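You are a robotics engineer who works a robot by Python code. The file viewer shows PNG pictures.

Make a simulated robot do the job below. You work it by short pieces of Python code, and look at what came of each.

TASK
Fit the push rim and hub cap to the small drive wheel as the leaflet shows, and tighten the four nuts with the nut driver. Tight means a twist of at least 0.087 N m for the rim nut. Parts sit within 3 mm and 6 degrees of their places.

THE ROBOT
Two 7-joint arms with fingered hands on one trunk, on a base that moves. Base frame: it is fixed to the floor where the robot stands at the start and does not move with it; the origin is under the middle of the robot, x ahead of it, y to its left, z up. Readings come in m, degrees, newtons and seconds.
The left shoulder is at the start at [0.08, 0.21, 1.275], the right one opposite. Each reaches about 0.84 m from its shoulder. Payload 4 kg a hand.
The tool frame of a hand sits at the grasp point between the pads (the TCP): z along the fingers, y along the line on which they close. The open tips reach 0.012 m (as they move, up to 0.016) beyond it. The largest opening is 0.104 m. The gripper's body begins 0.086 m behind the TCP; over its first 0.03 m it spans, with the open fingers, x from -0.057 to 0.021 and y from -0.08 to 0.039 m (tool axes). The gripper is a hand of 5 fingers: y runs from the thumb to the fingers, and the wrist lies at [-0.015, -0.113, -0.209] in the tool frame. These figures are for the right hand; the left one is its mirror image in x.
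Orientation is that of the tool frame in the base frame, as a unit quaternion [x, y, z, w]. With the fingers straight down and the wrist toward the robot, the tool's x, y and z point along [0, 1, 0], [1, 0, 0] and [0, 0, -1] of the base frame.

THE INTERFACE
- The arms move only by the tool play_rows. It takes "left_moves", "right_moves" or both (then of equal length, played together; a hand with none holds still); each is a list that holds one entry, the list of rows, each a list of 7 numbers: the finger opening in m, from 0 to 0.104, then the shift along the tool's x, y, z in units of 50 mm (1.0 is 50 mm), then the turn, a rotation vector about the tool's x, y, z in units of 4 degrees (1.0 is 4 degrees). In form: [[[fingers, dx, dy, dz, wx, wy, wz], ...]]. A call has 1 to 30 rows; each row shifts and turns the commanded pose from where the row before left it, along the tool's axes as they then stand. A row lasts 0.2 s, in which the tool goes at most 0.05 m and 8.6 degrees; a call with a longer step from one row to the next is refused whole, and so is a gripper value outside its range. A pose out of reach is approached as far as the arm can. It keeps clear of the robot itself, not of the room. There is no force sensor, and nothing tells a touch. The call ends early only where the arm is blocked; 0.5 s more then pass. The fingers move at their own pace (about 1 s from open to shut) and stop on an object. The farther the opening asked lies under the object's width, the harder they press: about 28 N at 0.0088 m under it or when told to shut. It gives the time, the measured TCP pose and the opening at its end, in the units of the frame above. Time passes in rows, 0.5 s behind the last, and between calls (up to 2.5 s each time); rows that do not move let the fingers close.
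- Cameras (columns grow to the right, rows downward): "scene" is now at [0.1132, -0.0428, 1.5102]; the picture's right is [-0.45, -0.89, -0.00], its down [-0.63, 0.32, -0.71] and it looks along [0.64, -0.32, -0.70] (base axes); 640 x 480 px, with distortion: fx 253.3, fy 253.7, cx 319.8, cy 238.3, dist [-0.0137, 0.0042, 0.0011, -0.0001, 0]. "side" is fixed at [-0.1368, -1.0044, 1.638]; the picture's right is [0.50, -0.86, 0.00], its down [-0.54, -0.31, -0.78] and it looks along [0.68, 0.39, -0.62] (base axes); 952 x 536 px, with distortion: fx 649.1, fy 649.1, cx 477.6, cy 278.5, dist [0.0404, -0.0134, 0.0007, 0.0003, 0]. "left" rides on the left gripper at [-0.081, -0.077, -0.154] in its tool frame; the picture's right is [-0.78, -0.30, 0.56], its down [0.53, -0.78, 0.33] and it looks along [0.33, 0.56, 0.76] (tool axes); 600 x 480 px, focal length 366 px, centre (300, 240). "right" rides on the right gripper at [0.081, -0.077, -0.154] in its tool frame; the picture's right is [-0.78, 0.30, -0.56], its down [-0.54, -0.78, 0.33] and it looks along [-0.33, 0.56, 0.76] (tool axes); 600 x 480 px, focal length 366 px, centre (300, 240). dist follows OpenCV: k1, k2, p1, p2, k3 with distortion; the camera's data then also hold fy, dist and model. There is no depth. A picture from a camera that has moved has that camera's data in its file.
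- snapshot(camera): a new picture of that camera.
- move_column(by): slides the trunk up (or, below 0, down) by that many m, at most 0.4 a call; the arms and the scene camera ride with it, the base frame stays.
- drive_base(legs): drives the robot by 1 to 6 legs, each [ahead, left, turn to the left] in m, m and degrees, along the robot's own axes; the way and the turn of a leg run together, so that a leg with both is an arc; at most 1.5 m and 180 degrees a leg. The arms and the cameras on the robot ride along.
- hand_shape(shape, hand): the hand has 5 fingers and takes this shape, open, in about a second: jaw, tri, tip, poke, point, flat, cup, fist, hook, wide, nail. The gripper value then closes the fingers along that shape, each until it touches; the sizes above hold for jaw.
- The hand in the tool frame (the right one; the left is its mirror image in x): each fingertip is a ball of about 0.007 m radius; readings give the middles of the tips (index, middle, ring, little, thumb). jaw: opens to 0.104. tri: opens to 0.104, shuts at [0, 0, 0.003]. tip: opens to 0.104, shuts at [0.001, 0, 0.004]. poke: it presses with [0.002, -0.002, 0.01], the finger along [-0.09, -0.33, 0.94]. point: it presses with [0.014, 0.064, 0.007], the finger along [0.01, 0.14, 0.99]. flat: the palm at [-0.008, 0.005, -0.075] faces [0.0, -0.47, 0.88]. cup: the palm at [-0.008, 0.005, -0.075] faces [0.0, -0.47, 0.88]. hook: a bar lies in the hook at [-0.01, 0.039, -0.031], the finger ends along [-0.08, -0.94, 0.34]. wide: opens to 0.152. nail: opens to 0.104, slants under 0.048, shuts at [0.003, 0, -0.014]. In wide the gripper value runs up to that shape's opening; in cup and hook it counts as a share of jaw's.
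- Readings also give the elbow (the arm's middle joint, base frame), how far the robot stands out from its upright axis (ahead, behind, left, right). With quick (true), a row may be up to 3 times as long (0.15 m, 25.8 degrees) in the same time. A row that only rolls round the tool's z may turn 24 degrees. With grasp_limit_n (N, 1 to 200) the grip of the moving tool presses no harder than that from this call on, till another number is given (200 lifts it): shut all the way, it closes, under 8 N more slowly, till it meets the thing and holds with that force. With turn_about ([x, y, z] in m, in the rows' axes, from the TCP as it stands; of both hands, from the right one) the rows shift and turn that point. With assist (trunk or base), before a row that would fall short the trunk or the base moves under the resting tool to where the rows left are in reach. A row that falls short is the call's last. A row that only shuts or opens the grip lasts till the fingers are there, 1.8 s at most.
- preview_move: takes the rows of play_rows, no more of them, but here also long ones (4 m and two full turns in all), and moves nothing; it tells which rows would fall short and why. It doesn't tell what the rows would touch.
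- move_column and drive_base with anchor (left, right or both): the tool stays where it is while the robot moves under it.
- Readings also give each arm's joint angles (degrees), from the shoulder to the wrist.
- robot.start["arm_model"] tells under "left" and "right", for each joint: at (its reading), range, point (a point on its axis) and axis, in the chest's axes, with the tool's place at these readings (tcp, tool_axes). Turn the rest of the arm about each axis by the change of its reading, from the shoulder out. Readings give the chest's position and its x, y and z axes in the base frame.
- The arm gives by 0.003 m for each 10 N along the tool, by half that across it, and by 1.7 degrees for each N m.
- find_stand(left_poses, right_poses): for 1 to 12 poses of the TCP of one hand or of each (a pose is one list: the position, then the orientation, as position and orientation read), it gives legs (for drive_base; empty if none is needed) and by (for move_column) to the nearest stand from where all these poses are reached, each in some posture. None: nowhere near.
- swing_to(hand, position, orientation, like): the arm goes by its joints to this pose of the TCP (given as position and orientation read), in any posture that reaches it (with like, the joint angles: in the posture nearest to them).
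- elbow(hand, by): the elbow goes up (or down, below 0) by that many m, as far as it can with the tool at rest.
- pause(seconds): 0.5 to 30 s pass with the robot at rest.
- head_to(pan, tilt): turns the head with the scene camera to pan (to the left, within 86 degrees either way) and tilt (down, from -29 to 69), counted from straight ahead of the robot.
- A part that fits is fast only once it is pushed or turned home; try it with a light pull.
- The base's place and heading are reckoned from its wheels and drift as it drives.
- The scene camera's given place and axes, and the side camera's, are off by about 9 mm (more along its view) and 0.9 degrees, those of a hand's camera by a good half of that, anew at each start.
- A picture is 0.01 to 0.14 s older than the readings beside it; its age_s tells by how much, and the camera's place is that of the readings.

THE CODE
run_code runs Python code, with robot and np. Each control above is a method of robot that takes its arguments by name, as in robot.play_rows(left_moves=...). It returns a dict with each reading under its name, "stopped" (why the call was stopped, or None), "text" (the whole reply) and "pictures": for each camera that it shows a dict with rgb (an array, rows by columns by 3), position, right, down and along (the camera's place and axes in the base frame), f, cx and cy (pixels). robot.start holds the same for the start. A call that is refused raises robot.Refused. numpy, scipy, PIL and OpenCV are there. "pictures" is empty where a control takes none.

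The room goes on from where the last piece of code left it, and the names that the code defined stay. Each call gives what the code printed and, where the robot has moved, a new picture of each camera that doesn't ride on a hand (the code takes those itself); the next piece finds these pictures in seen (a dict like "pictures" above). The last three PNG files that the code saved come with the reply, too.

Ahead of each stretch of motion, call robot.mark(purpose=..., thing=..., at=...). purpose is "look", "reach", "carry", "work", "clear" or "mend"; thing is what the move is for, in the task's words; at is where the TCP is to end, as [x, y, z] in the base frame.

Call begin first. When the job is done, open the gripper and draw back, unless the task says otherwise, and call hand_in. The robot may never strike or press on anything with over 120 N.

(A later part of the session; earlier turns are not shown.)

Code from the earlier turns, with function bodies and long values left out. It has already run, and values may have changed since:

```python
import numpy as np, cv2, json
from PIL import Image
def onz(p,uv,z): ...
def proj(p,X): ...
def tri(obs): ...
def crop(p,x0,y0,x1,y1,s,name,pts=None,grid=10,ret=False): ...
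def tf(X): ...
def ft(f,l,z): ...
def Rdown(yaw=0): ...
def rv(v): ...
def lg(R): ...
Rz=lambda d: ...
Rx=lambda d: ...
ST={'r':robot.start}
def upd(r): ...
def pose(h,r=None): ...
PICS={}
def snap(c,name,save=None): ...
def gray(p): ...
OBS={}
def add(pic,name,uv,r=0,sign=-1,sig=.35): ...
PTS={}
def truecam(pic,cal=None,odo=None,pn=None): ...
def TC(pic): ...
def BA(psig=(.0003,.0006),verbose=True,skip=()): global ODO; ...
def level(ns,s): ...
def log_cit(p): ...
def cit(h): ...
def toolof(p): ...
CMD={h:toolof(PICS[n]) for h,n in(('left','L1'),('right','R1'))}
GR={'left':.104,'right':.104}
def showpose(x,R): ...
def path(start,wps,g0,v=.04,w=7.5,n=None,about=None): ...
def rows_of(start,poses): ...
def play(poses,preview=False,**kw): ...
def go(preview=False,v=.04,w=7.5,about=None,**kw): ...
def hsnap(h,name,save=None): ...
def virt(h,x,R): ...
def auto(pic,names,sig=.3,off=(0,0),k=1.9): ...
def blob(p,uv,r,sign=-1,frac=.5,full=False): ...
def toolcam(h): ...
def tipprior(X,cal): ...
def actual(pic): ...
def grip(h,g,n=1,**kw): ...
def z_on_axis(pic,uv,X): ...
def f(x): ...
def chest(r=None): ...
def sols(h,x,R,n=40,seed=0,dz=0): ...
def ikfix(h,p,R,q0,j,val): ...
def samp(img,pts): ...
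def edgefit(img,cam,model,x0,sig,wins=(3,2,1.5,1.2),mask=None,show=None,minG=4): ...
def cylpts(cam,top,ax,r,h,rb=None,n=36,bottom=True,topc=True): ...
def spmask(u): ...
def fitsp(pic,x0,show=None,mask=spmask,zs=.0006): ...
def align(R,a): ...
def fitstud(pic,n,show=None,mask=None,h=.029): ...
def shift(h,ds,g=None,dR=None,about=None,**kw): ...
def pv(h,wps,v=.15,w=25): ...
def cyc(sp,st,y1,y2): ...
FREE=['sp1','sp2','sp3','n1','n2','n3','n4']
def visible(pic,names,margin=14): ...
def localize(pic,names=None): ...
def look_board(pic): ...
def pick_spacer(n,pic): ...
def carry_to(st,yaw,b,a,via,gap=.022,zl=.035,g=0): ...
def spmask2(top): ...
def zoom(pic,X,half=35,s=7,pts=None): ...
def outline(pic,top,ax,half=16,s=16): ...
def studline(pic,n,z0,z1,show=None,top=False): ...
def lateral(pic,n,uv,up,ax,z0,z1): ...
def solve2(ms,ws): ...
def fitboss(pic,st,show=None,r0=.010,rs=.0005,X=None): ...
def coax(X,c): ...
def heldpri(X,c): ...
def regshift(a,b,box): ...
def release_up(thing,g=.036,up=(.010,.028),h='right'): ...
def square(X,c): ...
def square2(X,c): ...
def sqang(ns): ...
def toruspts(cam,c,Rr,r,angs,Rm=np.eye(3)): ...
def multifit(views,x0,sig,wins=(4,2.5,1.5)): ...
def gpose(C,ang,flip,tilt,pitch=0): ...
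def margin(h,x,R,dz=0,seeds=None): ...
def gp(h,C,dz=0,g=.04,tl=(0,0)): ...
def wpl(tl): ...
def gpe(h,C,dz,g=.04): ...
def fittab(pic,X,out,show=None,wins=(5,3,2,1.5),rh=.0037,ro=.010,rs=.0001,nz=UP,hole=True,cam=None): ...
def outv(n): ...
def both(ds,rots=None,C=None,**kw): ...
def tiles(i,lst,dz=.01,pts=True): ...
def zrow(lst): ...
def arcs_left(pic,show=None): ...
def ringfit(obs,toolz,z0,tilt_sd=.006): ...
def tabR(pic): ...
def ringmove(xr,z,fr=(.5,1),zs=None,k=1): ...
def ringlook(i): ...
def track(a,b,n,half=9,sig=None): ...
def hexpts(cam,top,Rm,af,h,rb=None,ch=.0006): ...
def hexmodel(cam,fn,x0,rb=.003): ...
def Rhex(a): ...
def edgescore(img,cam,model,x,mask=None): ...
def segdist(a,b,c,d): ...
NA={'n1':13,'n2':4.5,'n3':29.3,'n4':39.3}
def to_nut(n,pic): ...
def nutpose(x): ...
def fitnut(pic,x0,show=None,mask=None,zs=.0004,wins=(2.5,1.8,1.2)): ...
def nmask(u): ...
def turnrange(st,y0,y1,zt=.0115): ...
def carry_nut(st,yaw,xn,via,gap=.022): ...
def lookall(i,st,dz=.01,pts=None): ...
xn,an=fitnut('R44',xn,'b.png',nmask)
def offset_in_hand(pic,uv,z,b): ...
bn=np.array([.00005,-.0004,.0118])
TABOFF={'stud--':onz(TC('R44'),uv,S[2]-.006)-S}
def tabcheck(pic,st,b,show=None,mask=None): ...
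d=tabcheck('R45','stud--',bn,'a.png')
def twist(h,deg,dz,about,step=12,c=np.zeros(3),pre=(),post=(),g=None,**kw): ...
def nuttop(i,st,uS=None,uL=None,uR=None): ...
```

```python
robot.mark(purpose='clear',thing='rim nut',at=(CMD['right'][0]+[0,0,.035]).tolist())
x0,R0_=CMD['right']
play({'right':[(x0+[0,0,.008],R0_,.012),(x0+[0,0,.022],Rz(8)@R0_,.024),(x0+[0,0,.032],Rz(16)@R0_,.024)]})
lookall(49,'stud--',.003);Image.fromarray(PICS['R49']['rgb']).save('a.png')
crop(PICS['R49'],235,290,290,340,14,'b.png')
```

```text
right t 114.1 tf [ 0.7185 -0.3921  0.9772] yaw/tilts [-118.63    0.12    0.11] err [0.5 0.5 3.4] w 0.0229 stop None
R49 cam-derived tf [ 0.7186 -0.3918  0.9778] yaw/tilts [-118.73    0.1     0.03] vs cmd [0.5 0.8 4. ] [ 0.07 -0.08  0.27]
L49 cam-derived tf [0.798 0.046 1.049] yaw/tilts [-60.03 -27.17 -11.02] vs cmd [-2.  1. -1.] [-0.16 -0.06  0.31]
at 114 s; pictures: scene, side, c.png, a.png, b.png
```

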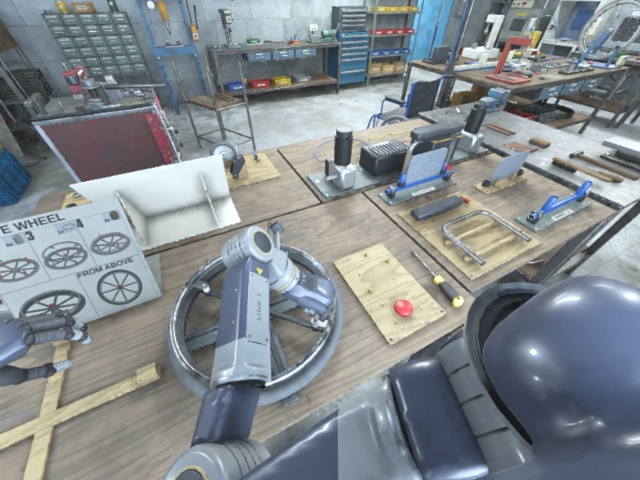

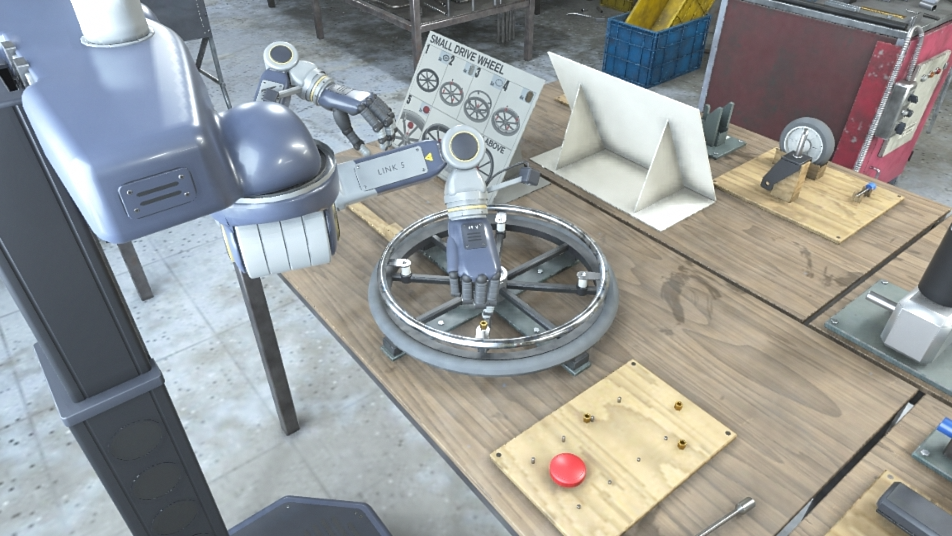

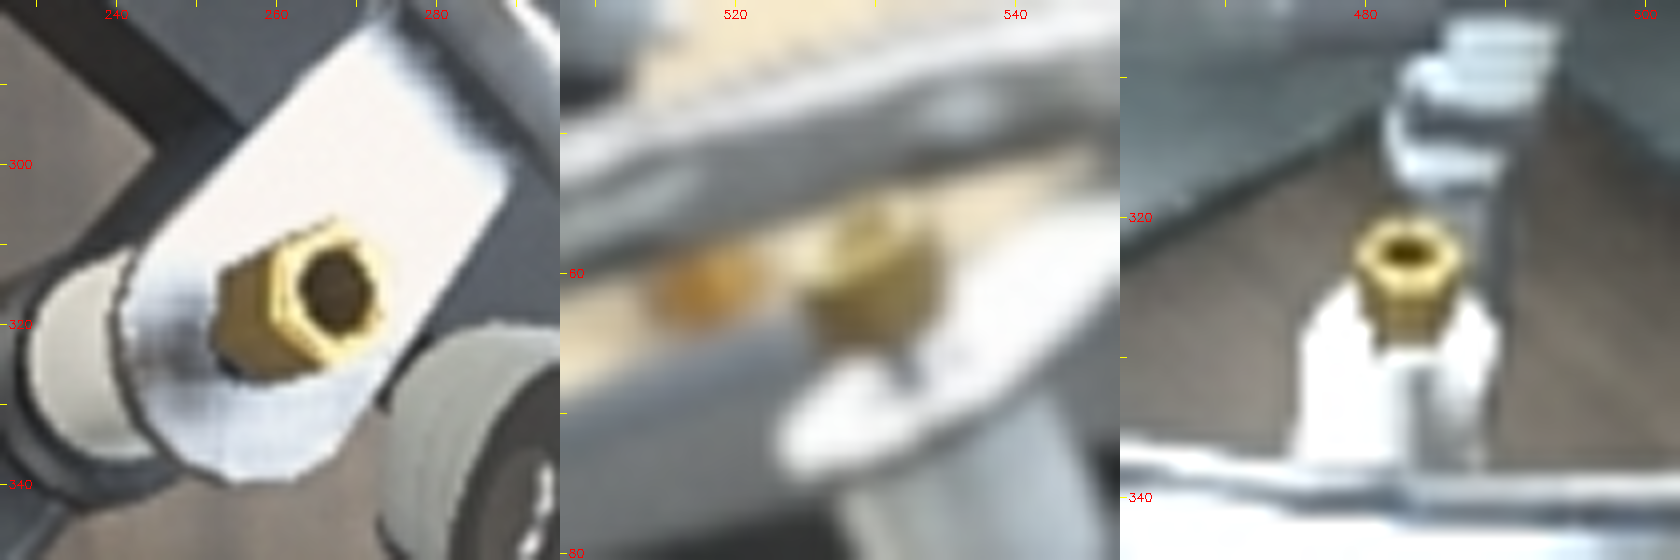

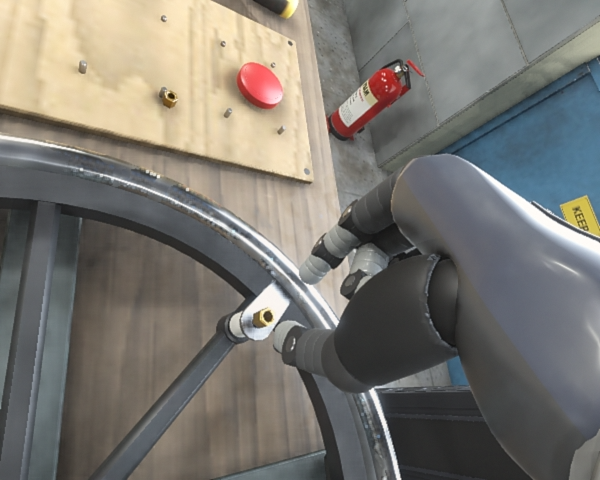

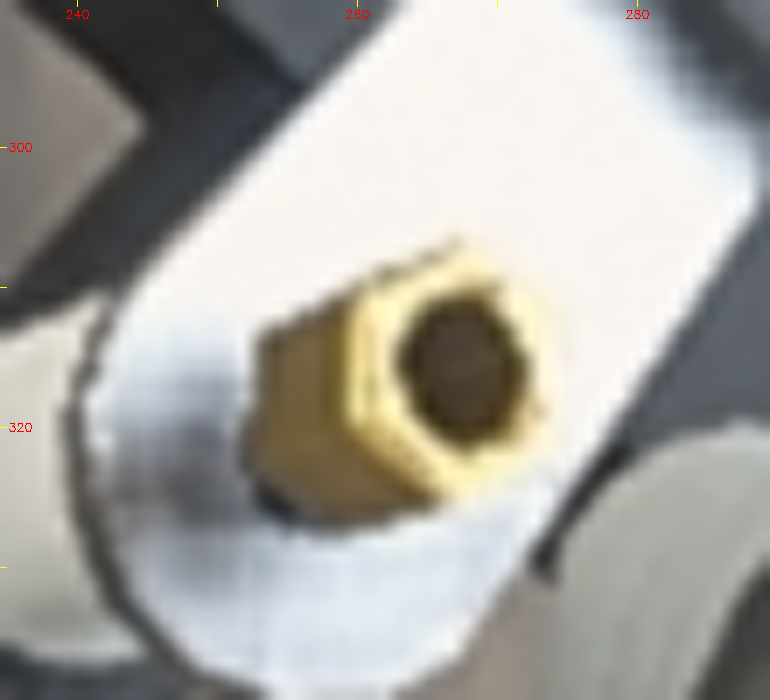

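```python
nuttop(49,'stud--',(483,322.3))
auto('R49',['n1']);print(add('R49','b2',(307,171.5),5,sig=.6))
add('R49','stud--',proj(TC('R49'),PTS['stud--'])[0]);OBS.pop(('R49','stud--'))
def fitseated(pic,st,z0,show=None,a0=None,mask=None):
    """nut on its stud: top's pixel and direction of the flats"""
    p=TC(pic);X=PTS[st]+[0,0,z0];u=blob(p,proj(p,X)[0],max(2.5,.0048*p['f']/((X-p['position'])@p['along'])));X=onz(p,u,X[2])
    fn=lambda x:(X+[x[0],x[1],0],Rhex(x[2]),.0098,.0104)
    sc=[edgescore(p['rgb'],p,hexmodel(p,fn,[0,0,a],None),[0,0,a],mask) for a in np.radians(np.arange(0,60,3))];a=np.radians(3*np.argmax(sc) if a0 is None else a0);x0=[0,0,a];ui=u.astype(int)
    x,sd,rms,m=edgefit(p['rgb'],p,hexmodel(p,fn,x0),x0,[.001,.001,.2],wins=(2,1.5,1.2),mask=mask,show=show and((ui[0]-22,ui[1]-18,ui[0]+18,ui[1]+22),12,show))
    uv=proj(p,fn(x)[0])[0];print(pic,st,'top px',np.round(uv,2),'flat normal %.1f +- %.1f'%(np.degrees(x[2])%60,np.degrees(sd[2])),round(rms,2));return uv,np.degrees(x[2])%60
localize('R49')
uv,a=fitseated('R49','stud--',.0085,'a.png')
X,e=tri([(TC('R49'),uv),(TC('S49'),blob(PICS['S49'],(483,322.3),2.6))]);print(tf(X),e,tf(PTS['stud--']))
ut=fittab('R49',PTS['stud--']+TABOFF['stud--'],outv('h--'),'b.png',ro=.0108,hole=False)
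print('tab z',z_on_axis('R49',ut,X+TABOFF['stud--']),'spacer top',PTS['stud--'][2]-.0303+.02)
```

```text
S [483.0274 322.5863] height over stud top 8.33
n1 [170.9  95.6] [1.2 0.9]; 
[306.5067 171.0472]
R49 loc [ 0.6 -0.8 -0.1] [-0.01 -0.01  0.02] cost 0.7 2
R49 stud-- top px [267.8  315.79] flat normal 56.6 +- 1.6 0.39
[ 0.7181 -0.3918  0.9387] [array([-0.2, -0.2]), array([-0.1, -0. ])] [ 0.7185 -0.3924  0.9304]
R49 tab [256.77 321.8 ] [-0.04  0.88] r [ 3.7 10.8] 0.34 33
tab z 0.9235967404926394 spacer top 0.9201298879554758
at 114 s; pictures: a.png, b.png
```

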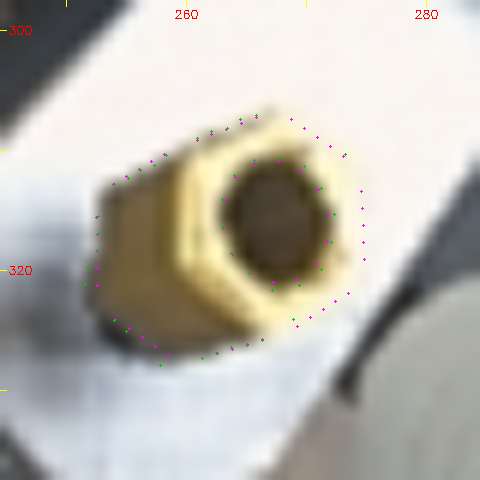

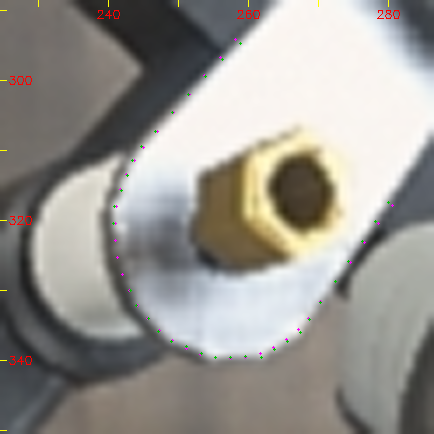

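```python
SEAT={'stud--':dict(top=X.copy(),flat=a)}
def fetch_nut(n,yaw,via,i):
    robot.mark(purpose='reach',thing='rim nut',at=PTS[n].tolist())
    R0_=CMD['right'][1];Rg=Rdown(yaw);y0=np.degrees(lg(R0_@Rdown(0).T)[2]);wps=[]
    for j,p in enumerate(via): wps.append((ft(*p),Rdown(y0+(yaw-y0)*(j+1)/(len(via)+.5)),.024))
    go(right=wps+[(PTS[n]+[0,0,.033]-ft(.001,.001,.002),Rg,.024)],w=8.2,v=.045)
    look_board(f'R{i}');x,R=actual(f'R{i}');print('nut in tool',R.T@(PTS[n]-x),ST['r']['right_joint angles'])
    to_nut(n,f'R{i}')
    look_board(f'R{i+1}');x,R=actual(f'R{i+1}');t=R.T@(PTS[n]-x);print('nut in tool',t)
    return fitnut(f'R{i+1}',np.r_[t,0,0,np.pi/2],'a.png')[0]
def pinch_nut(n,xn,i):
    c=CMD['right'][1]@np.r_[xn[0]+.0002,(xn[1]+.0003)*.7,np.clip(xn[2]-.0012,-.001,.001)];print('trim',np.round(c*1e3,1))
    shift('right',[c,c,c,c],g=[.024,0,0,0],grasp_limit_n=7);FREE.remove(n)
    hsnap('right',f'R{i}');return fitnut(f'R{i}',[0,-.0004,.0014,0,0,np.pi/2],'b.png',nmask)[0]
xn=fetch_nut('n3',NA['n3']-60,[(.78,-.50,.985),(.86,-.63,.965)],50)
Image.fromarray(PICS['R51']['rgb']).save('b.png')
```

```text
right t 117.1 tf [ 0.8832 -0.6654  0.9064] yaw/tilts [-30.35  -0.19  -0.31] err [ 2.1 -1.6  5.2] w 0.0229 stop None
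R50 cam-derived tf [ 0.8823 -0.6651  0.9061] yaw/tilts [-30.38  -0.2   -0.51] vs cmd [ 1.2 -1.2  4.9] [-0.54  0.09  0.32]
n3 [265.9 314.4] [ 1.7 -0. ]; b1 [ 52.  284.5] [2.9 0.2]; 
R50 loc [ 0.4  0.9 -0. ] [ 0.01 -0.01  0.  ] cost 0.6 2
n3 [265.9 314.4] [ 0.  -0.1]; b1 [ 52.  284.5] [0. 0.]; 
R50 loc [ 0.4  0.9 -0. ] [ 0.01 -0.01  0.  ] cost 0.6 2
nut in tool [ 0.0011 -0.001   0.0359] [-14.9, 53.1, 79.4, 80.1, -31.2, -60.6, -35.7]
correction [ -0.1   0.8 -34.7]
right t 118.6 tf [ 0.8826 -0.6637  0.8722] yaw/tilts [-30.35  -0.19  -0.31] err [ 1.7 -0.6  5.7] w 0.023 stop None
R51 cam-derived tf [ 0.8818 -0.6636  0.8724] yaw/tilts [-30.47  -0.25  -0.24] vs cmd [ 0.8 -0.5  5.9] [-0.33 -0.09  0.23]
n3 [299.4 302. ] [0.6 0.8]; b1 [ 57.6 263.3] [-0.2  0.8]; 
R51 loc [ 0.4 -0.2 -0.4] [ 0. -0.  0.] cost 0.3 2
n3 [299.4 302. ] [0.1 0.1]; b1 [ 57.6 263.3] [-0. -0.]; 
R51 loc [ 0.4 -0.2 -0.4] [ 0. -0.  0.] cost 0.2 2
nut in tool [ 0.0006 -0.0005  0.0017]
R51 top [ 0.24 -0.49  1.42] tilt [-0.2  0.7] turn 91.9 bottom [ 0.21 -0.36 11.82] sd [1.  0.9 1.9] 0.43 49
at 119 s; pictures: scene, side, a.png, b.png
```

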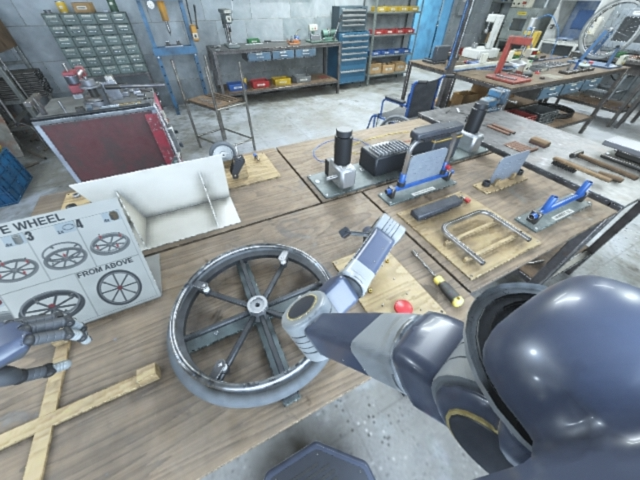

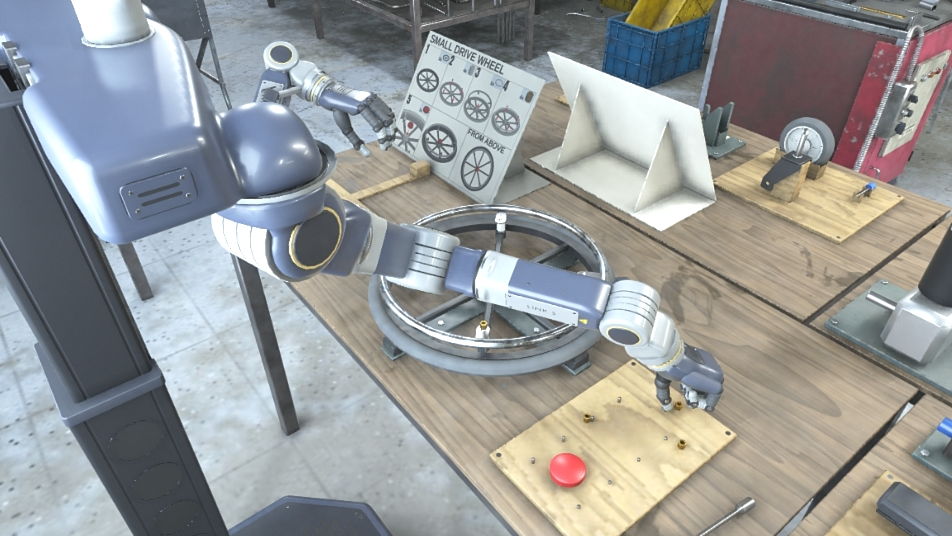

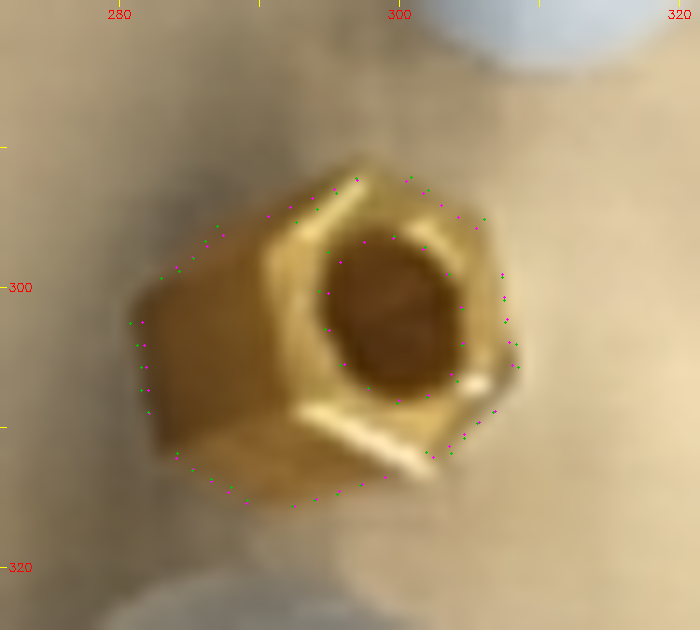

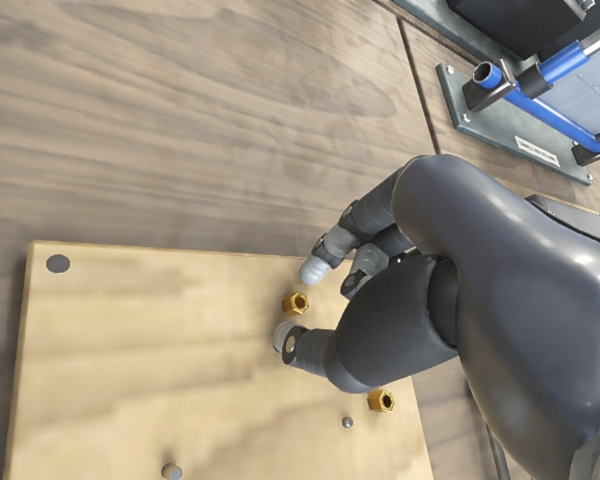

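```python
def rebase(h,pic,k=1,kr=.7):
    x,R=actual(pic);x0,R0_=CMD[h];CMD[h]=(x0+(x-x0)*k,rv(lg(R@R0_.T)*kr)@R0_)
rebase('right','R51')
xn=pinch_nut('n3',xn,52)
def carry_nut(st,yaw,xn,via,gap=.022):
    x0,R0_=CMD['right'];b=bn;Rg=Rdown(yaw);tg=PTS[st]+[0,0,gap]-Rg@b;y0=np.degrees(lg(R0_@Rdown(0).T)[2])
    robot.mark(purpose='carry',thing='rim nut',at=(PTS[st]+[0,0,.011]).tolist())
    ps=[(x0+[0,0,z],R0_,0) for z in(.006,.014)];wps=[(x0+[0,0,.045],Rdown(y0+(yaw-y0)*.05),0)]
    for i,p in enumerate(via): wps.append((ft(*p),Rdown(y0+(yaw-y0)*(i+1)/(len(via)+1)),0))
    play({'right':ps+path(ps[-1][:2],wps+[(tg,Rg,0)],0,v=.04,w=8)})
    print(ST['r']['right_joint angles'])
carry_nut('stud+-',62,xn,[(.905,-.57,.975),(.94,-.44,.98)])
lookall(53,'stud+-',.015)
xn,an=fitnut('R53',xn,None,nmask)
Image.fromarray(np.hstack([PICS['R53']['rgb'],crop(PICS['R53'],240,290,320,338,10,None,ret=True)])).save('a.png')
```

```text
trim [ 0.3  0.4 -0.2]
right t 119.9 tf [ 0.8817 -0.6635  0.8718] yaw/tilts [-30.49  -0.35  -0.29] err [-0.6 -0.3  0.1] w 0.0031 stop None
R52 cam-derived tf [ 0.8821 -0.6628  0.8723] yaw/tilts [-30.48  -0.28  -0.24] vs cmd [-0.3  0.4  0.6] [-0.11 -0.06  0.05]
R52 top [-0.28 -1.31  1.17] tilt [1.6 0.8] turn 81.6 bottom [ 0.01 -1.17 11.56] sd [1.5 2.2 3.1] 0.49 20
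right t 123.5 tf [ 0.9459 -0.3932  0.9647] yaw/tilts [61.98 -0.24 -0.21] err [-2.   0.2  0.9] w 0.0058 stop None
[-17.9, 62.1, 61.4, 58.8, -13.9, -97.4, -88.6]
R53 cam-derived tf [ 0.9484 -0.3927  0.9631] yaw/tilts [61.92 -0.11 -0.04] vs cmd [ 0.5  0.8 -0.7] [ 0.08 -0.09 -0.08]
L53 cam-derived tf [0.798  0.0456 1.0491] yaw/tilts [-60.04 -27.17 -11.  ] vs cmd [-2.   0.6 -0.9] [-0.15 -0.07  0.3 ]
R53 top [-0.14 -0.65  1.16] tilt [-0.4  1.4] turn 77.3 bottom [-0.21 -0.4  11.56] sd [1.4 1.9 4.2] 0.43 15
at 124 s; pictures: scene, side, b.png, c.png, a.png
```

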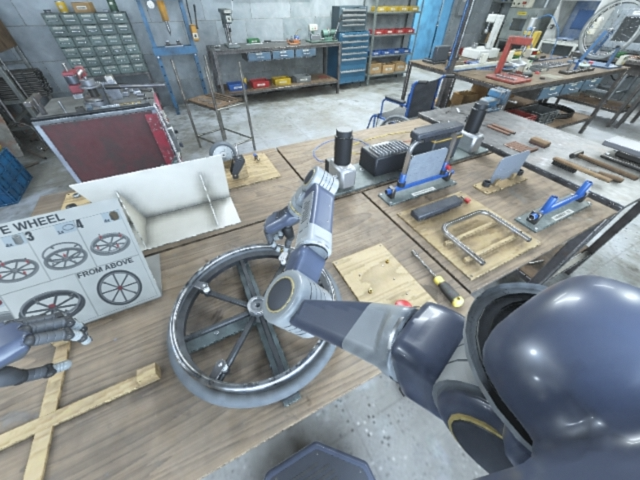

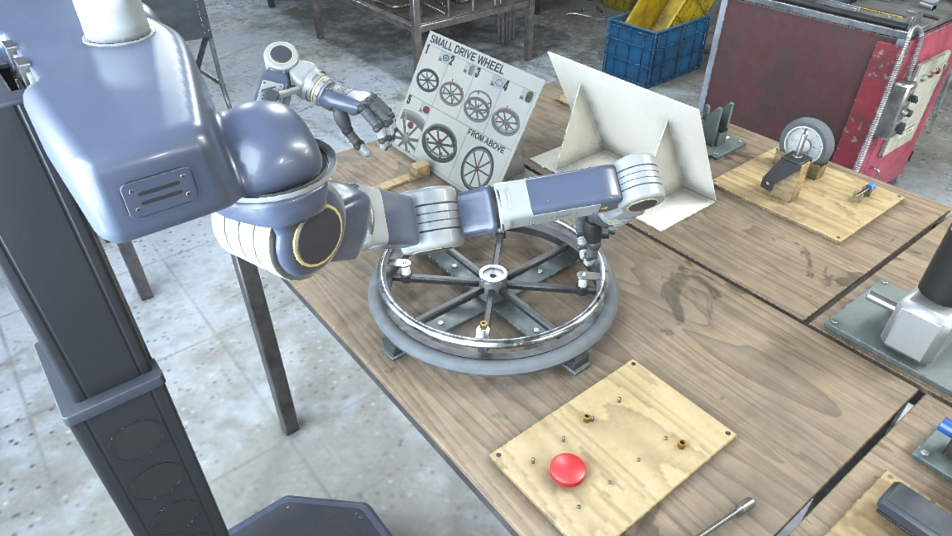

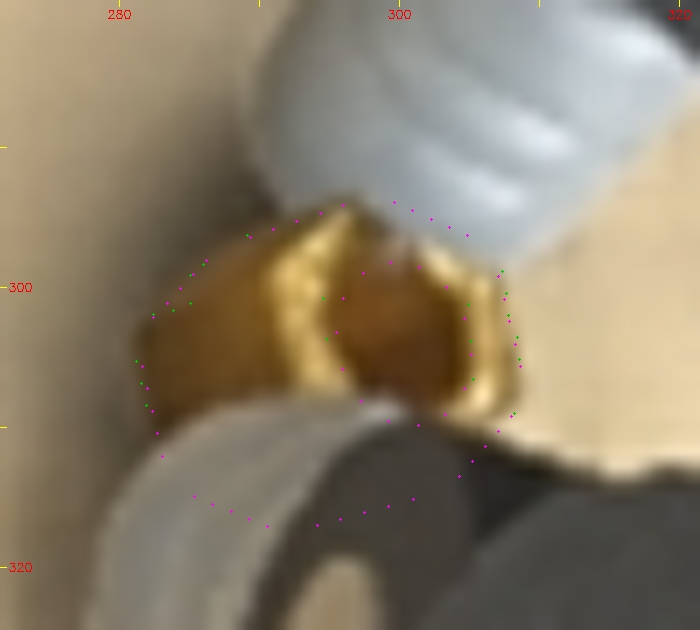

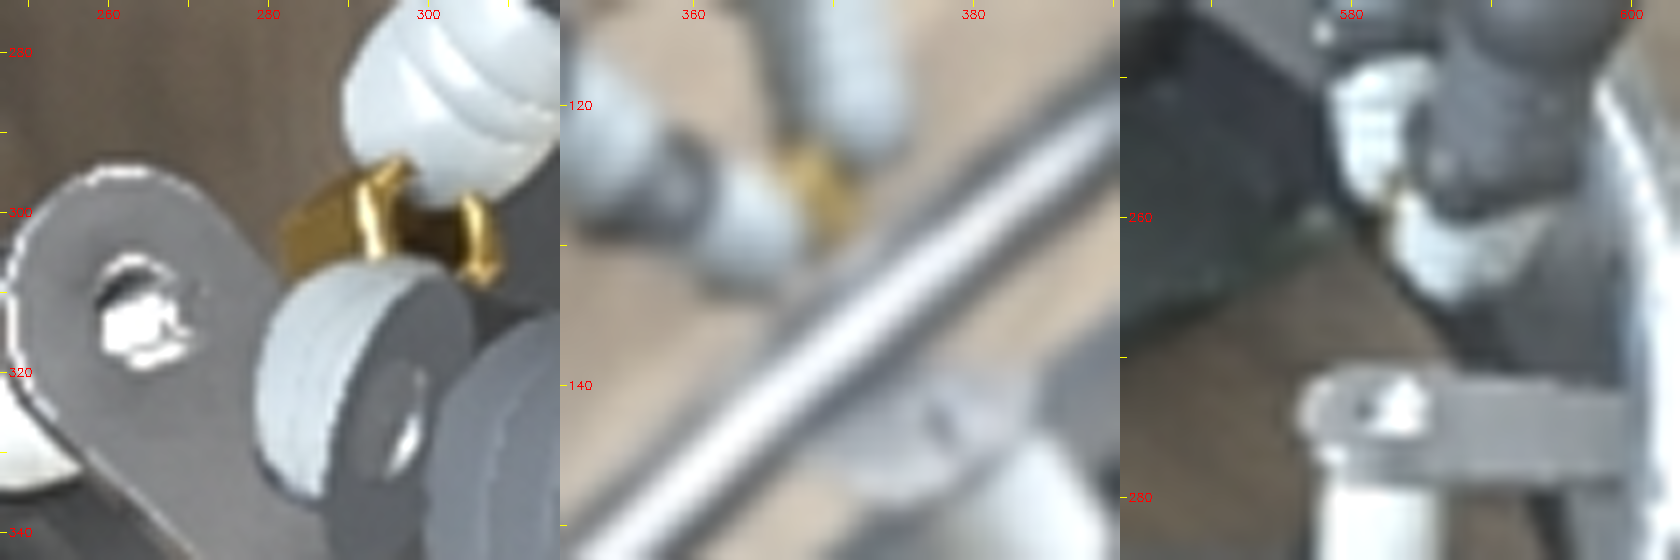

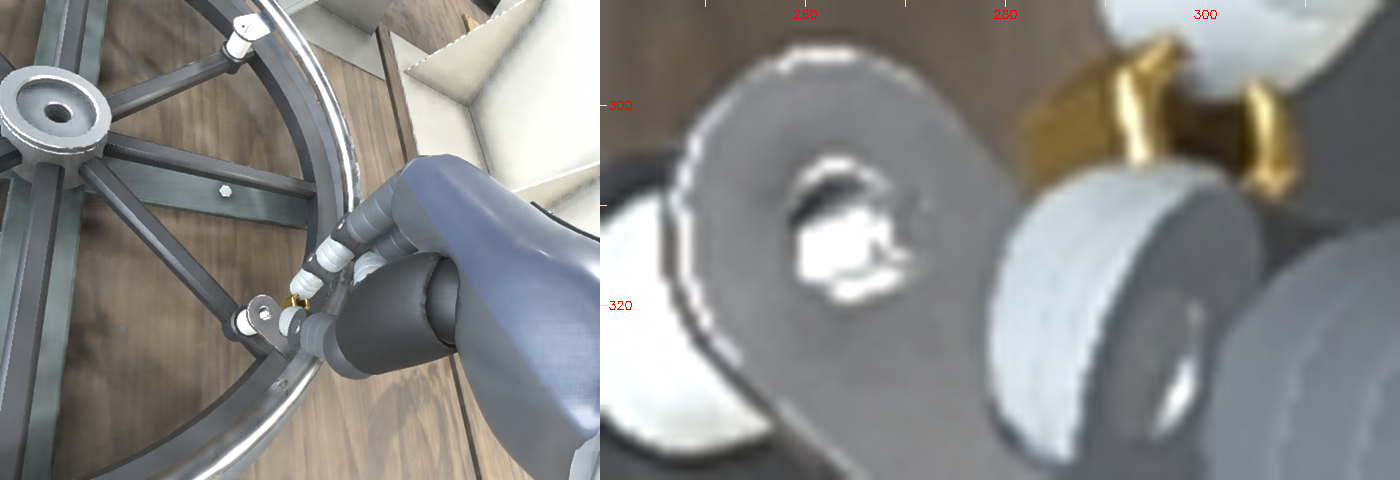

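```python
print(add('R53','bolt2',(225.5,190.5),8,1,sig=.7),add('R53','hub',(58,113),17,sig=1.2));add('R53','stud+-',(270,312.7),sig=1.)
localize('R53');print([(n,np.round(proj(TC('R53'),PTS[n])[0]-OBS[('R53',n)][0],1)) for (q,n) in OBS if q=='R53'])
d,S=offset_in_hand('R53',(270,312.7),PTS['stud+-'][2],bn);print(tf(PTS['stud+-']))
x,R=actual('R53');print('gap by the left camera',(z_on_axis('L53',(369,126.5),x+R@[0,0,.0065])+-.0052-z_on_axis('L53',(376.3,140),S))*1e3)
uv=fittab('R53',PTS['stud+-']-[0,0,.0065],outv('h+-'),rh=.0036,ro=.0108,hole=False);TABOFF['stud+-']=onz(TC('R53'),uv,S[2]-.0065)-S;print(tf(TABOFF['stud+-'])*1e3,tf(TABOFF['stud--'])*1e3)
def set_nut(i,st,d):
    c=np.r_[-d[:2],0];g=d[2]
    shift('right',[c+[0,0,-z] for z in(.007,.015,g-.003,g-.0005)])
    lookall(i,st,.003)
set_nut(54,'stud+-',d)
track('R53','R54','bolt2',10);track('R53','R54','hub',20,.8);localize('R54')
d=tabcheck('R54','stud+-',bn,'a.png')
```

```text
[225.1487 190.4704] [ 57.1314 113.0719]
R53 loc [-0.8 -0.6  0.2] [-0.    0.01 -0.  ] cost 1.0 3
[('bolt2', array([ 0.3, -0.1])), ('hub', array([-0.6, -0.3])), ('stud+-', array([-0.1,  0.7]))]
tf [ 0.9479 -0.3936  0.9633] yaw/tilts [61.92 -0.11 -0.04] stud [ 0.9478 -0.3934  0.93  ] foot-stud [-0.14 -0.47 21.48]
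[ 0.9477 -0.3938  0.93  ]
gap by the left camera 21.02973662392149
R53 tab [263.52 312.26] [-0.92 -3.15] r [ 3.6  10.86] 0.37 31
[-0.5951  1.4618 -6.5   ] [-0.6268  1.4174 -6.    ]
right t 124.7 tf [ 0.9479 -0.392   0.9423] yaw/tilts [61.83 -0.22  0.13] err [-0.1  1.  -0.5] w 0.0058 stop None
R54 cam-derived tf [ 0.9478 -0.3931  0.9433] yaw/tilts [61.93 -0.24 -0.01] vs cmd [-0.2 -0.1  0.5] [ 0.21 -0.12 -0.07]
L54 cam-derived tf [0.7982 0.0456 1.0491] yaw/tilts [-60.04 -27.16 -11.  ] vs cmd [-1.8  0.6 -0.9] [-0.14 -0.07  0.3 ]
bolt2 [236.5 179.3] [ 1.3 -1.1] cc 0.99; hub [59.8 89.8] [ 0.6 -1.3] cc 1.00; R54 loc [-0.5 -0.3 -0.5] [-0.01  0.01 -0.  ] cost 0.4 2
R54 foot-stud [-1.   -0.05  1.06] sd [0.06 0.05] 0.23 24
at 125 s; pictures: scene, side, c.png, a.png
```

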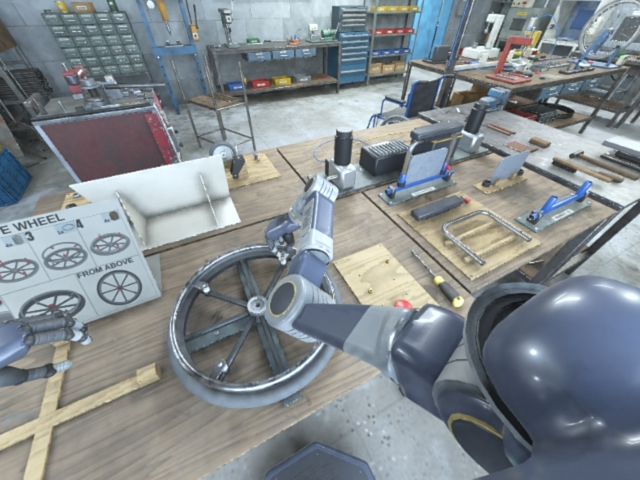

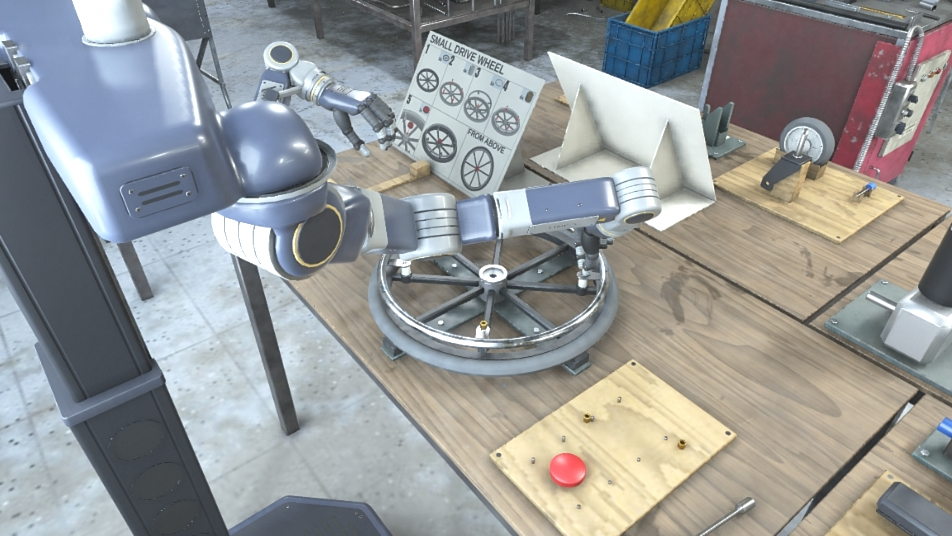

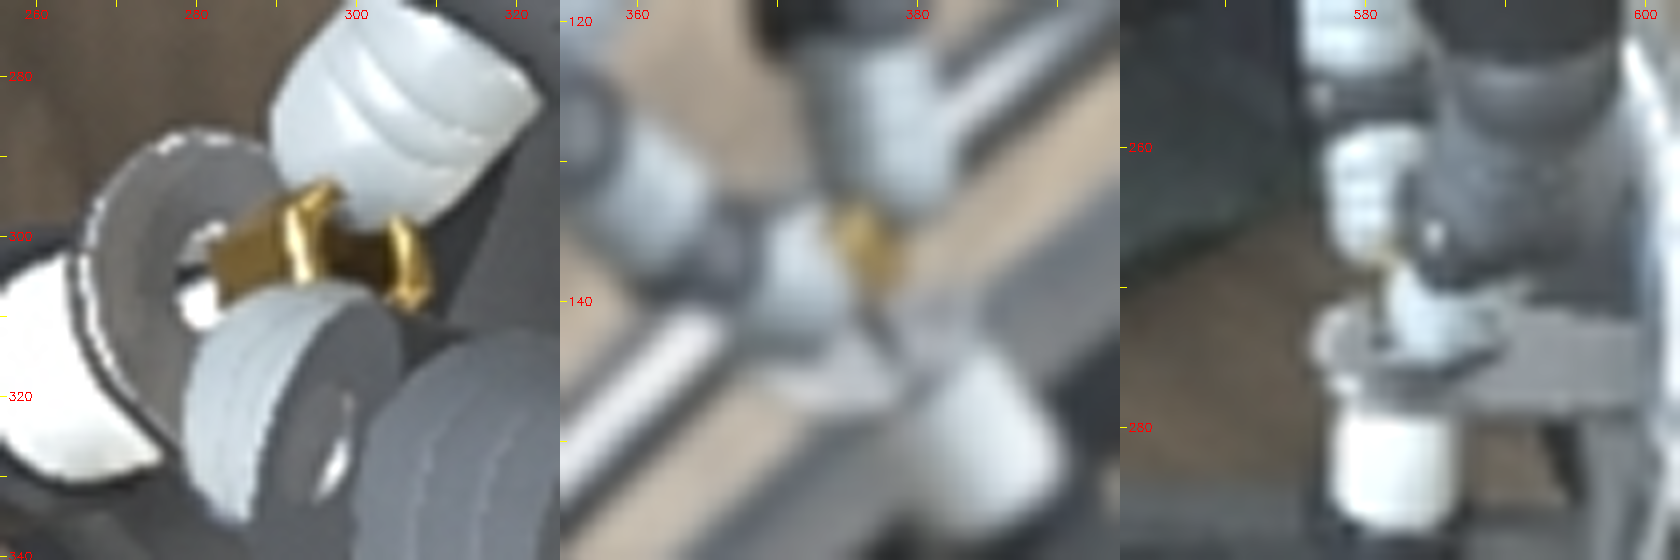

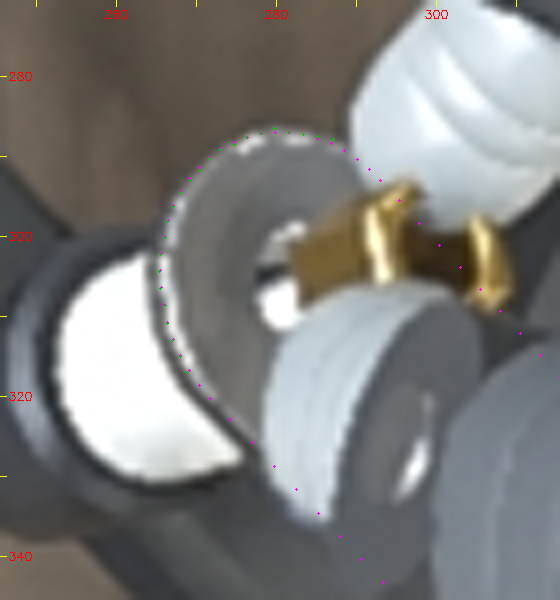

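```python
def start_nut(st,d,deg,i):
    robot.mark(purpose='work',thing='rim nut',at=(PTS[st]+[0,0,.009]).tolist())
    c=np.r_[-d[:2]*.85,0];dz=-d[2]-.0026
    twist('right',-deg,-.0007,bn,step=9.5,pre=[c+[0,0,min(0,-d[2]+.0005)],c+[0,0,dz*.7],c+[0,0,dz]])
    print(ST['r']['right_joint angles'],ST['r']['right_width'])
    lookall(i,st,.003)
start_nut('stud+-',d,170,55)
```

```text
right t 129.7 tf [ 0.9475 -0.3951  0.9382] yaw/tilts [-107.93   -0.46    0.22] err [-1.  -1.5 -0.3] w 0.0059 stop None
[-25.5, 73.0, 66.9, 21.6, -96.7, -97.2, 113.7] 0.0059
R55 cam-derived tf [ 0.949  -0.3939  0.9384] yaw/tilts [-108.02   -0.47    0.26] vs cmd [ 0.5 -0.3 -0. ] [-0.53 -0.11 -0.02]
L55 cam-derived tf [0.7979 0.0457 1.0492] yaw/tilts [-60.04 -27.19 -11.  ] vs cmd [-2.1  0.7 -0.8] [-0.17 -0.08  0.31]
at 130 s; pictures: scene, side, c.png
```

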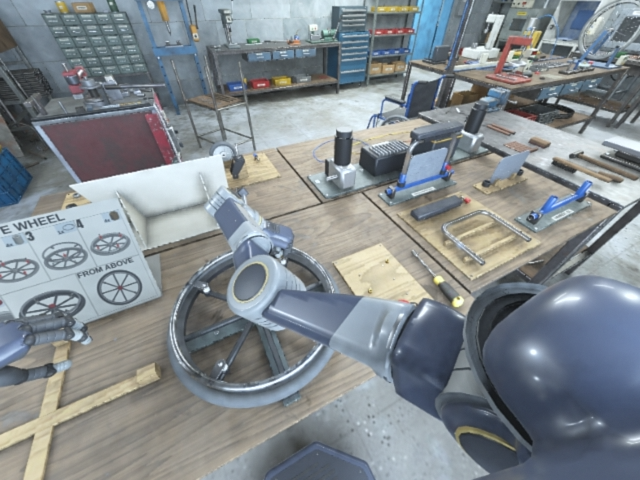

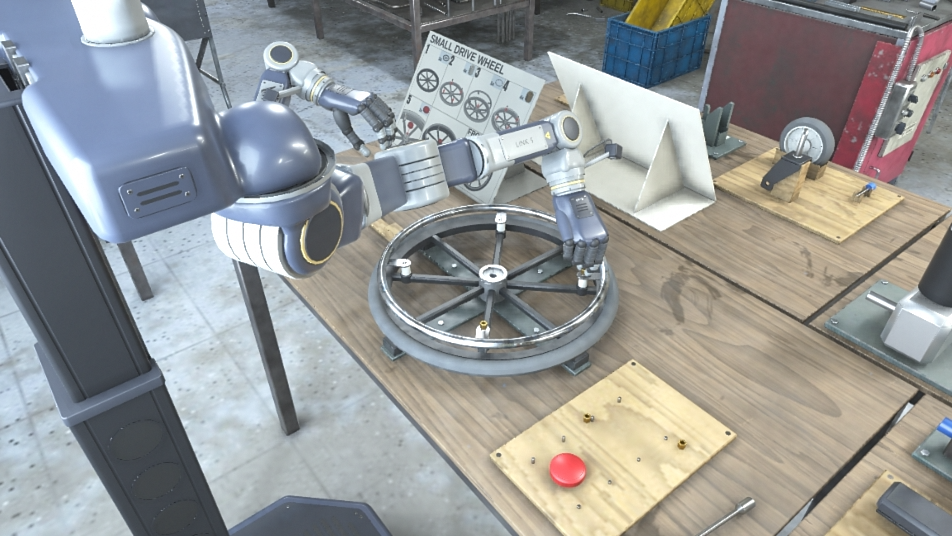

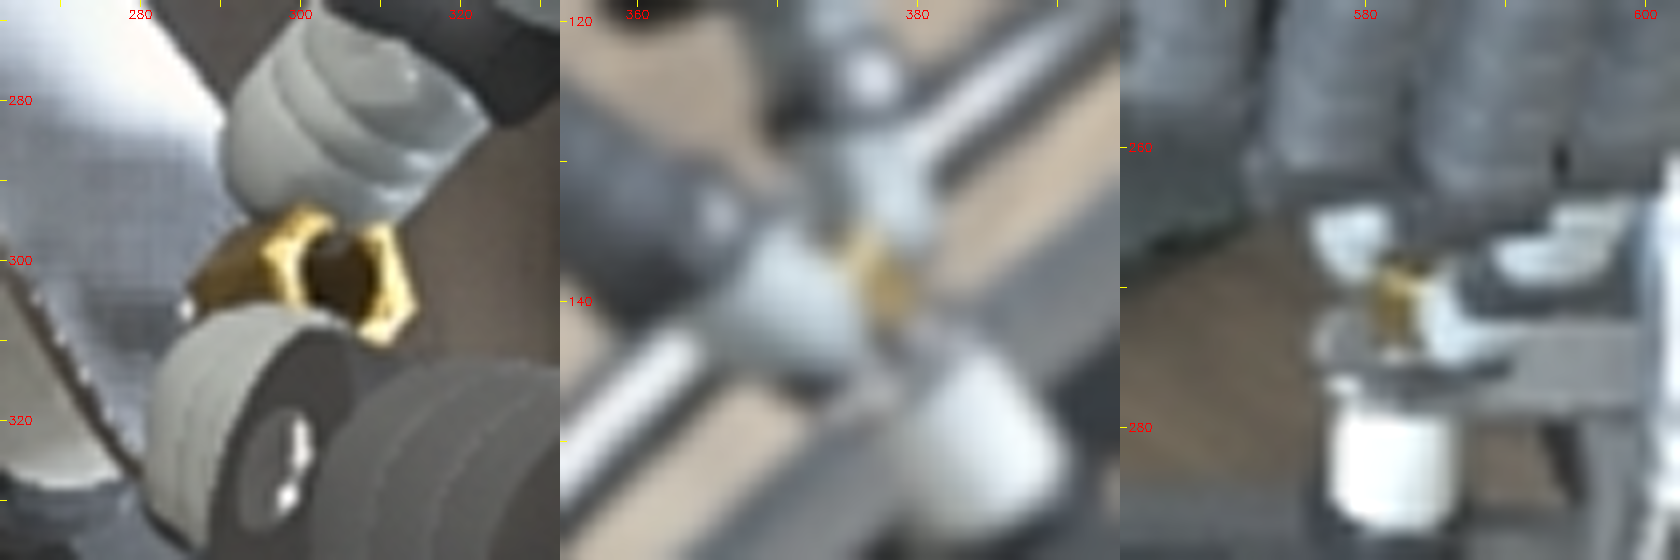

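```python
def leave_nut(st,i):
    robot.mark(purpose='clear',thing='rim nut',at=(CMD['right'][0]+[0,0,.035]).tolist())
    x0,R0_=CMD['right']
    play({'right':[(x0,R0_,.02),(x0+[0,0,.010],R0_,.02),(x0+[0,0,.026],Rz(8)@R0_,.024),(x0+[0,0,.037],Rz(16)@R0_,.024)]})
    lookall(i,st,.003)
    uv,a=fitseated(f'R{i}',st,.0085,'a.png');pS=TC(f'S{i}');us=blob(pS,proj(pS,PTS[st]+[0,0,.0085])[0],2.6)
    print('side',us,'height %.2f'%((z_on_axis(f'S{i}',us,PTS[st])-PTS[st][2])*1e3))
    SEAT[st]=dict(flat=a,pic=f'R{i}',uv=uv)
leave_nut('stud+-',56)
```

```text
right t 131.9 tf [ 0.947  -0.3938  0.9745] yaw/tilts [-91.76   0.24  -0.08] err [-1.5 -0.2 -1. ] w 0.0217 stop None
R56 cam-derived tf [ 0.9475 -0.3934  0.9746] yaw/tilts [-91.83   0.12  -0.2 ] vs cmd [-1.   0.3 -0.9] [0.12 0.2  0.17]
L56 cam-derived tf [0.8002 0.0448 1.0499] yaw/tilts [-60.14 -27.21 -10.95] vs cmd [ 0.2 -0.2 -0.1] [-0.16 -0.13  0.23]
R56 stud+- top px [269.09 314.12] flat normal 22.3 +- 1.6 0.38
side [583.6784 268.3771] height 8.38
at 132 s; pictures: scene, side, c.png, a.png
```

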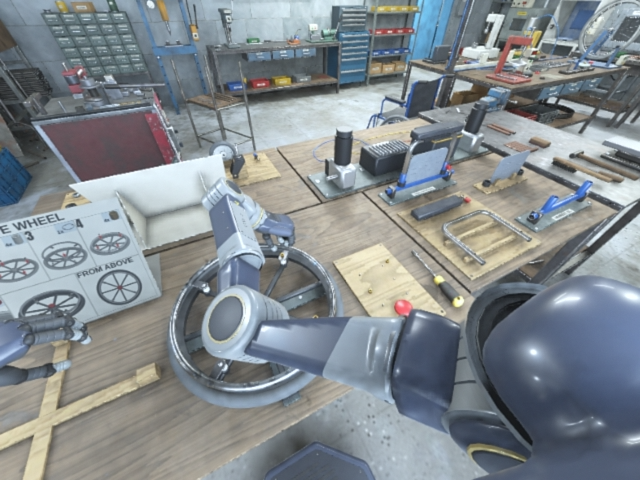

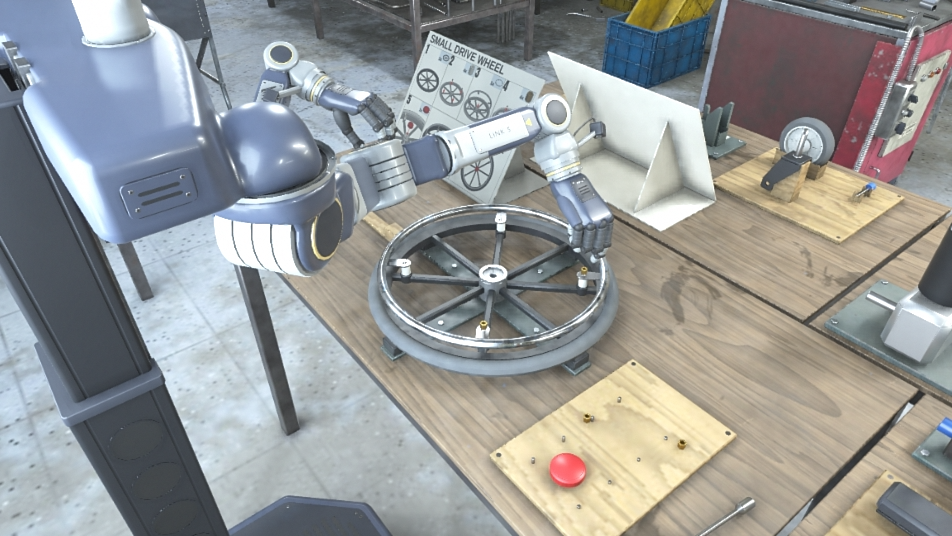

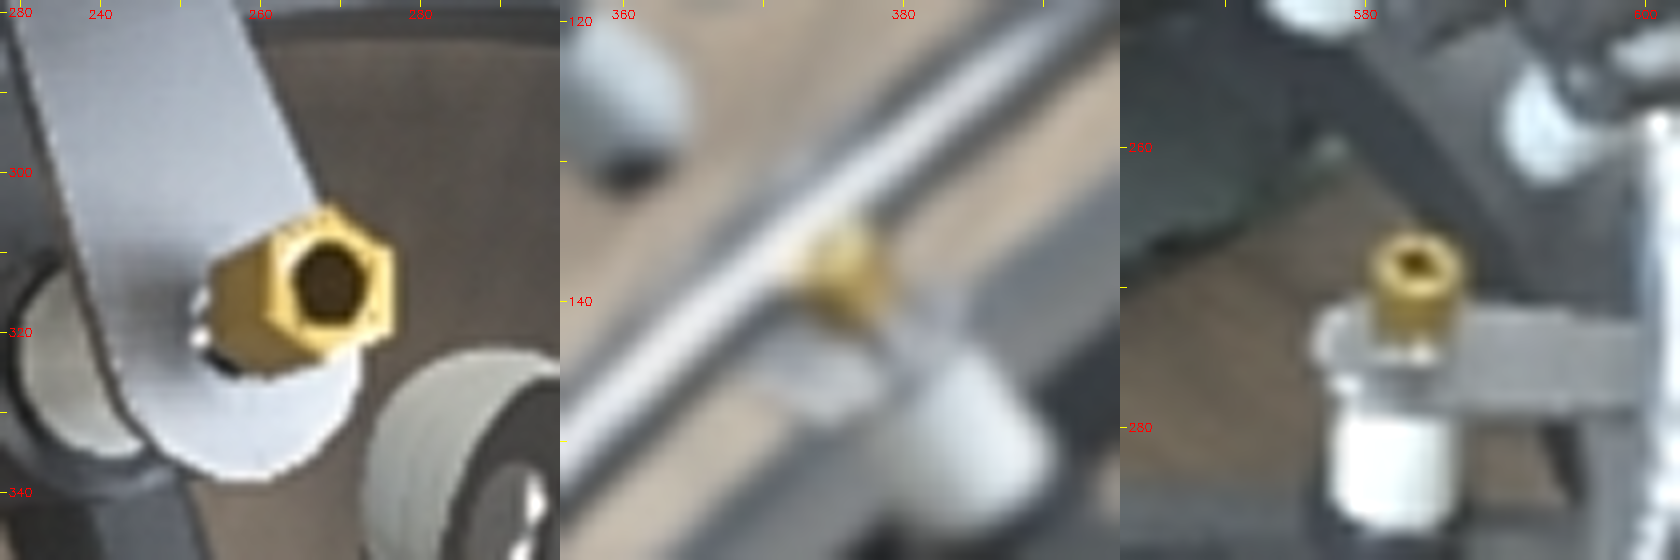

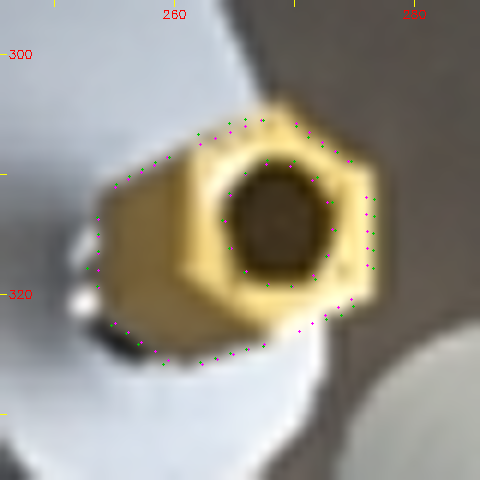

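```python
xn=fetch_nut('n4',NA['n4']-60,[(.925,-.48,.985),(.85,-.67,.955)],57)
Image.fromarray(PICS['R58']['rgb']).save('b.png')
```

```text
right t 134.5 tf [ 0.8274 -0.7107  0.897 ] yaw/tilts [-20.73  -0.16   0.16] err [ 1.4  1.1 -4.2] w 0.0217 stop None
R57 cam-derived tf [ 0.8275 -0.7116  0.8978] yaw/tilts [-20.91  -0.17   0.14] vs cmd [ 1.5  0.3 -3.4] [ 0.07 -0.21 -0.21]
n4 [274.5 311.2] [ 0.3 -0.7]; 
R57 loc [-0.3  0.2 -0.1] [ 0.  0. -0.] cost 0.1 1
n4 [274.5 311.2] [ 0.  -0.1]; 
R57 loc [-0.3  0.2 -0.1] [ 0.  0. -0.] cost 0.1 1
nut in tool [ 0.0004 -0.0004  0.0275] [-4.1, 51.1, 81.0, 82.3, -19.1, -70.9, -58.2]
correction [  0.1   0.3 -26.3]
right t 136.1 tf [ 0.8266 -0.7102  0.8736] yaw/tilts [-20.73  -0.08   0.24] err [ 0.4  1.4 -1.3] w 0.0217 stop None
R58 cam-derived tf [ 0.8276 -0.7106  0.8729] yaw/tilts [-20.86  -0.11   0.17] vs cmd [ 1.5  1.  -2. ] [ 0.12 -0.16 -0.16]
n4 [299.7 301. ] [-0.2 -2.2]; 
R58 loc [-1.   0.2 -0.2] [ 0.    0.01 -0.01] cost 0.6 1
n4 [299.7 301. ] [-0.  -0.2]; 
R58 loc [-1.   0.2 -0.2] [ 0.    0.01 -0.01] cost 0.6 1
nut in tool [0.0001 0.0004 0.0026]
R58 top [-0.2   0.5   2.12] tilt [0.6 2. ] turn 90.3 bottom [-0.1   0.86 12.51] sd [1.  0.8 1.7] 0.36 49
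at 136 s; pictures: scene, side, a.png, b.png
```

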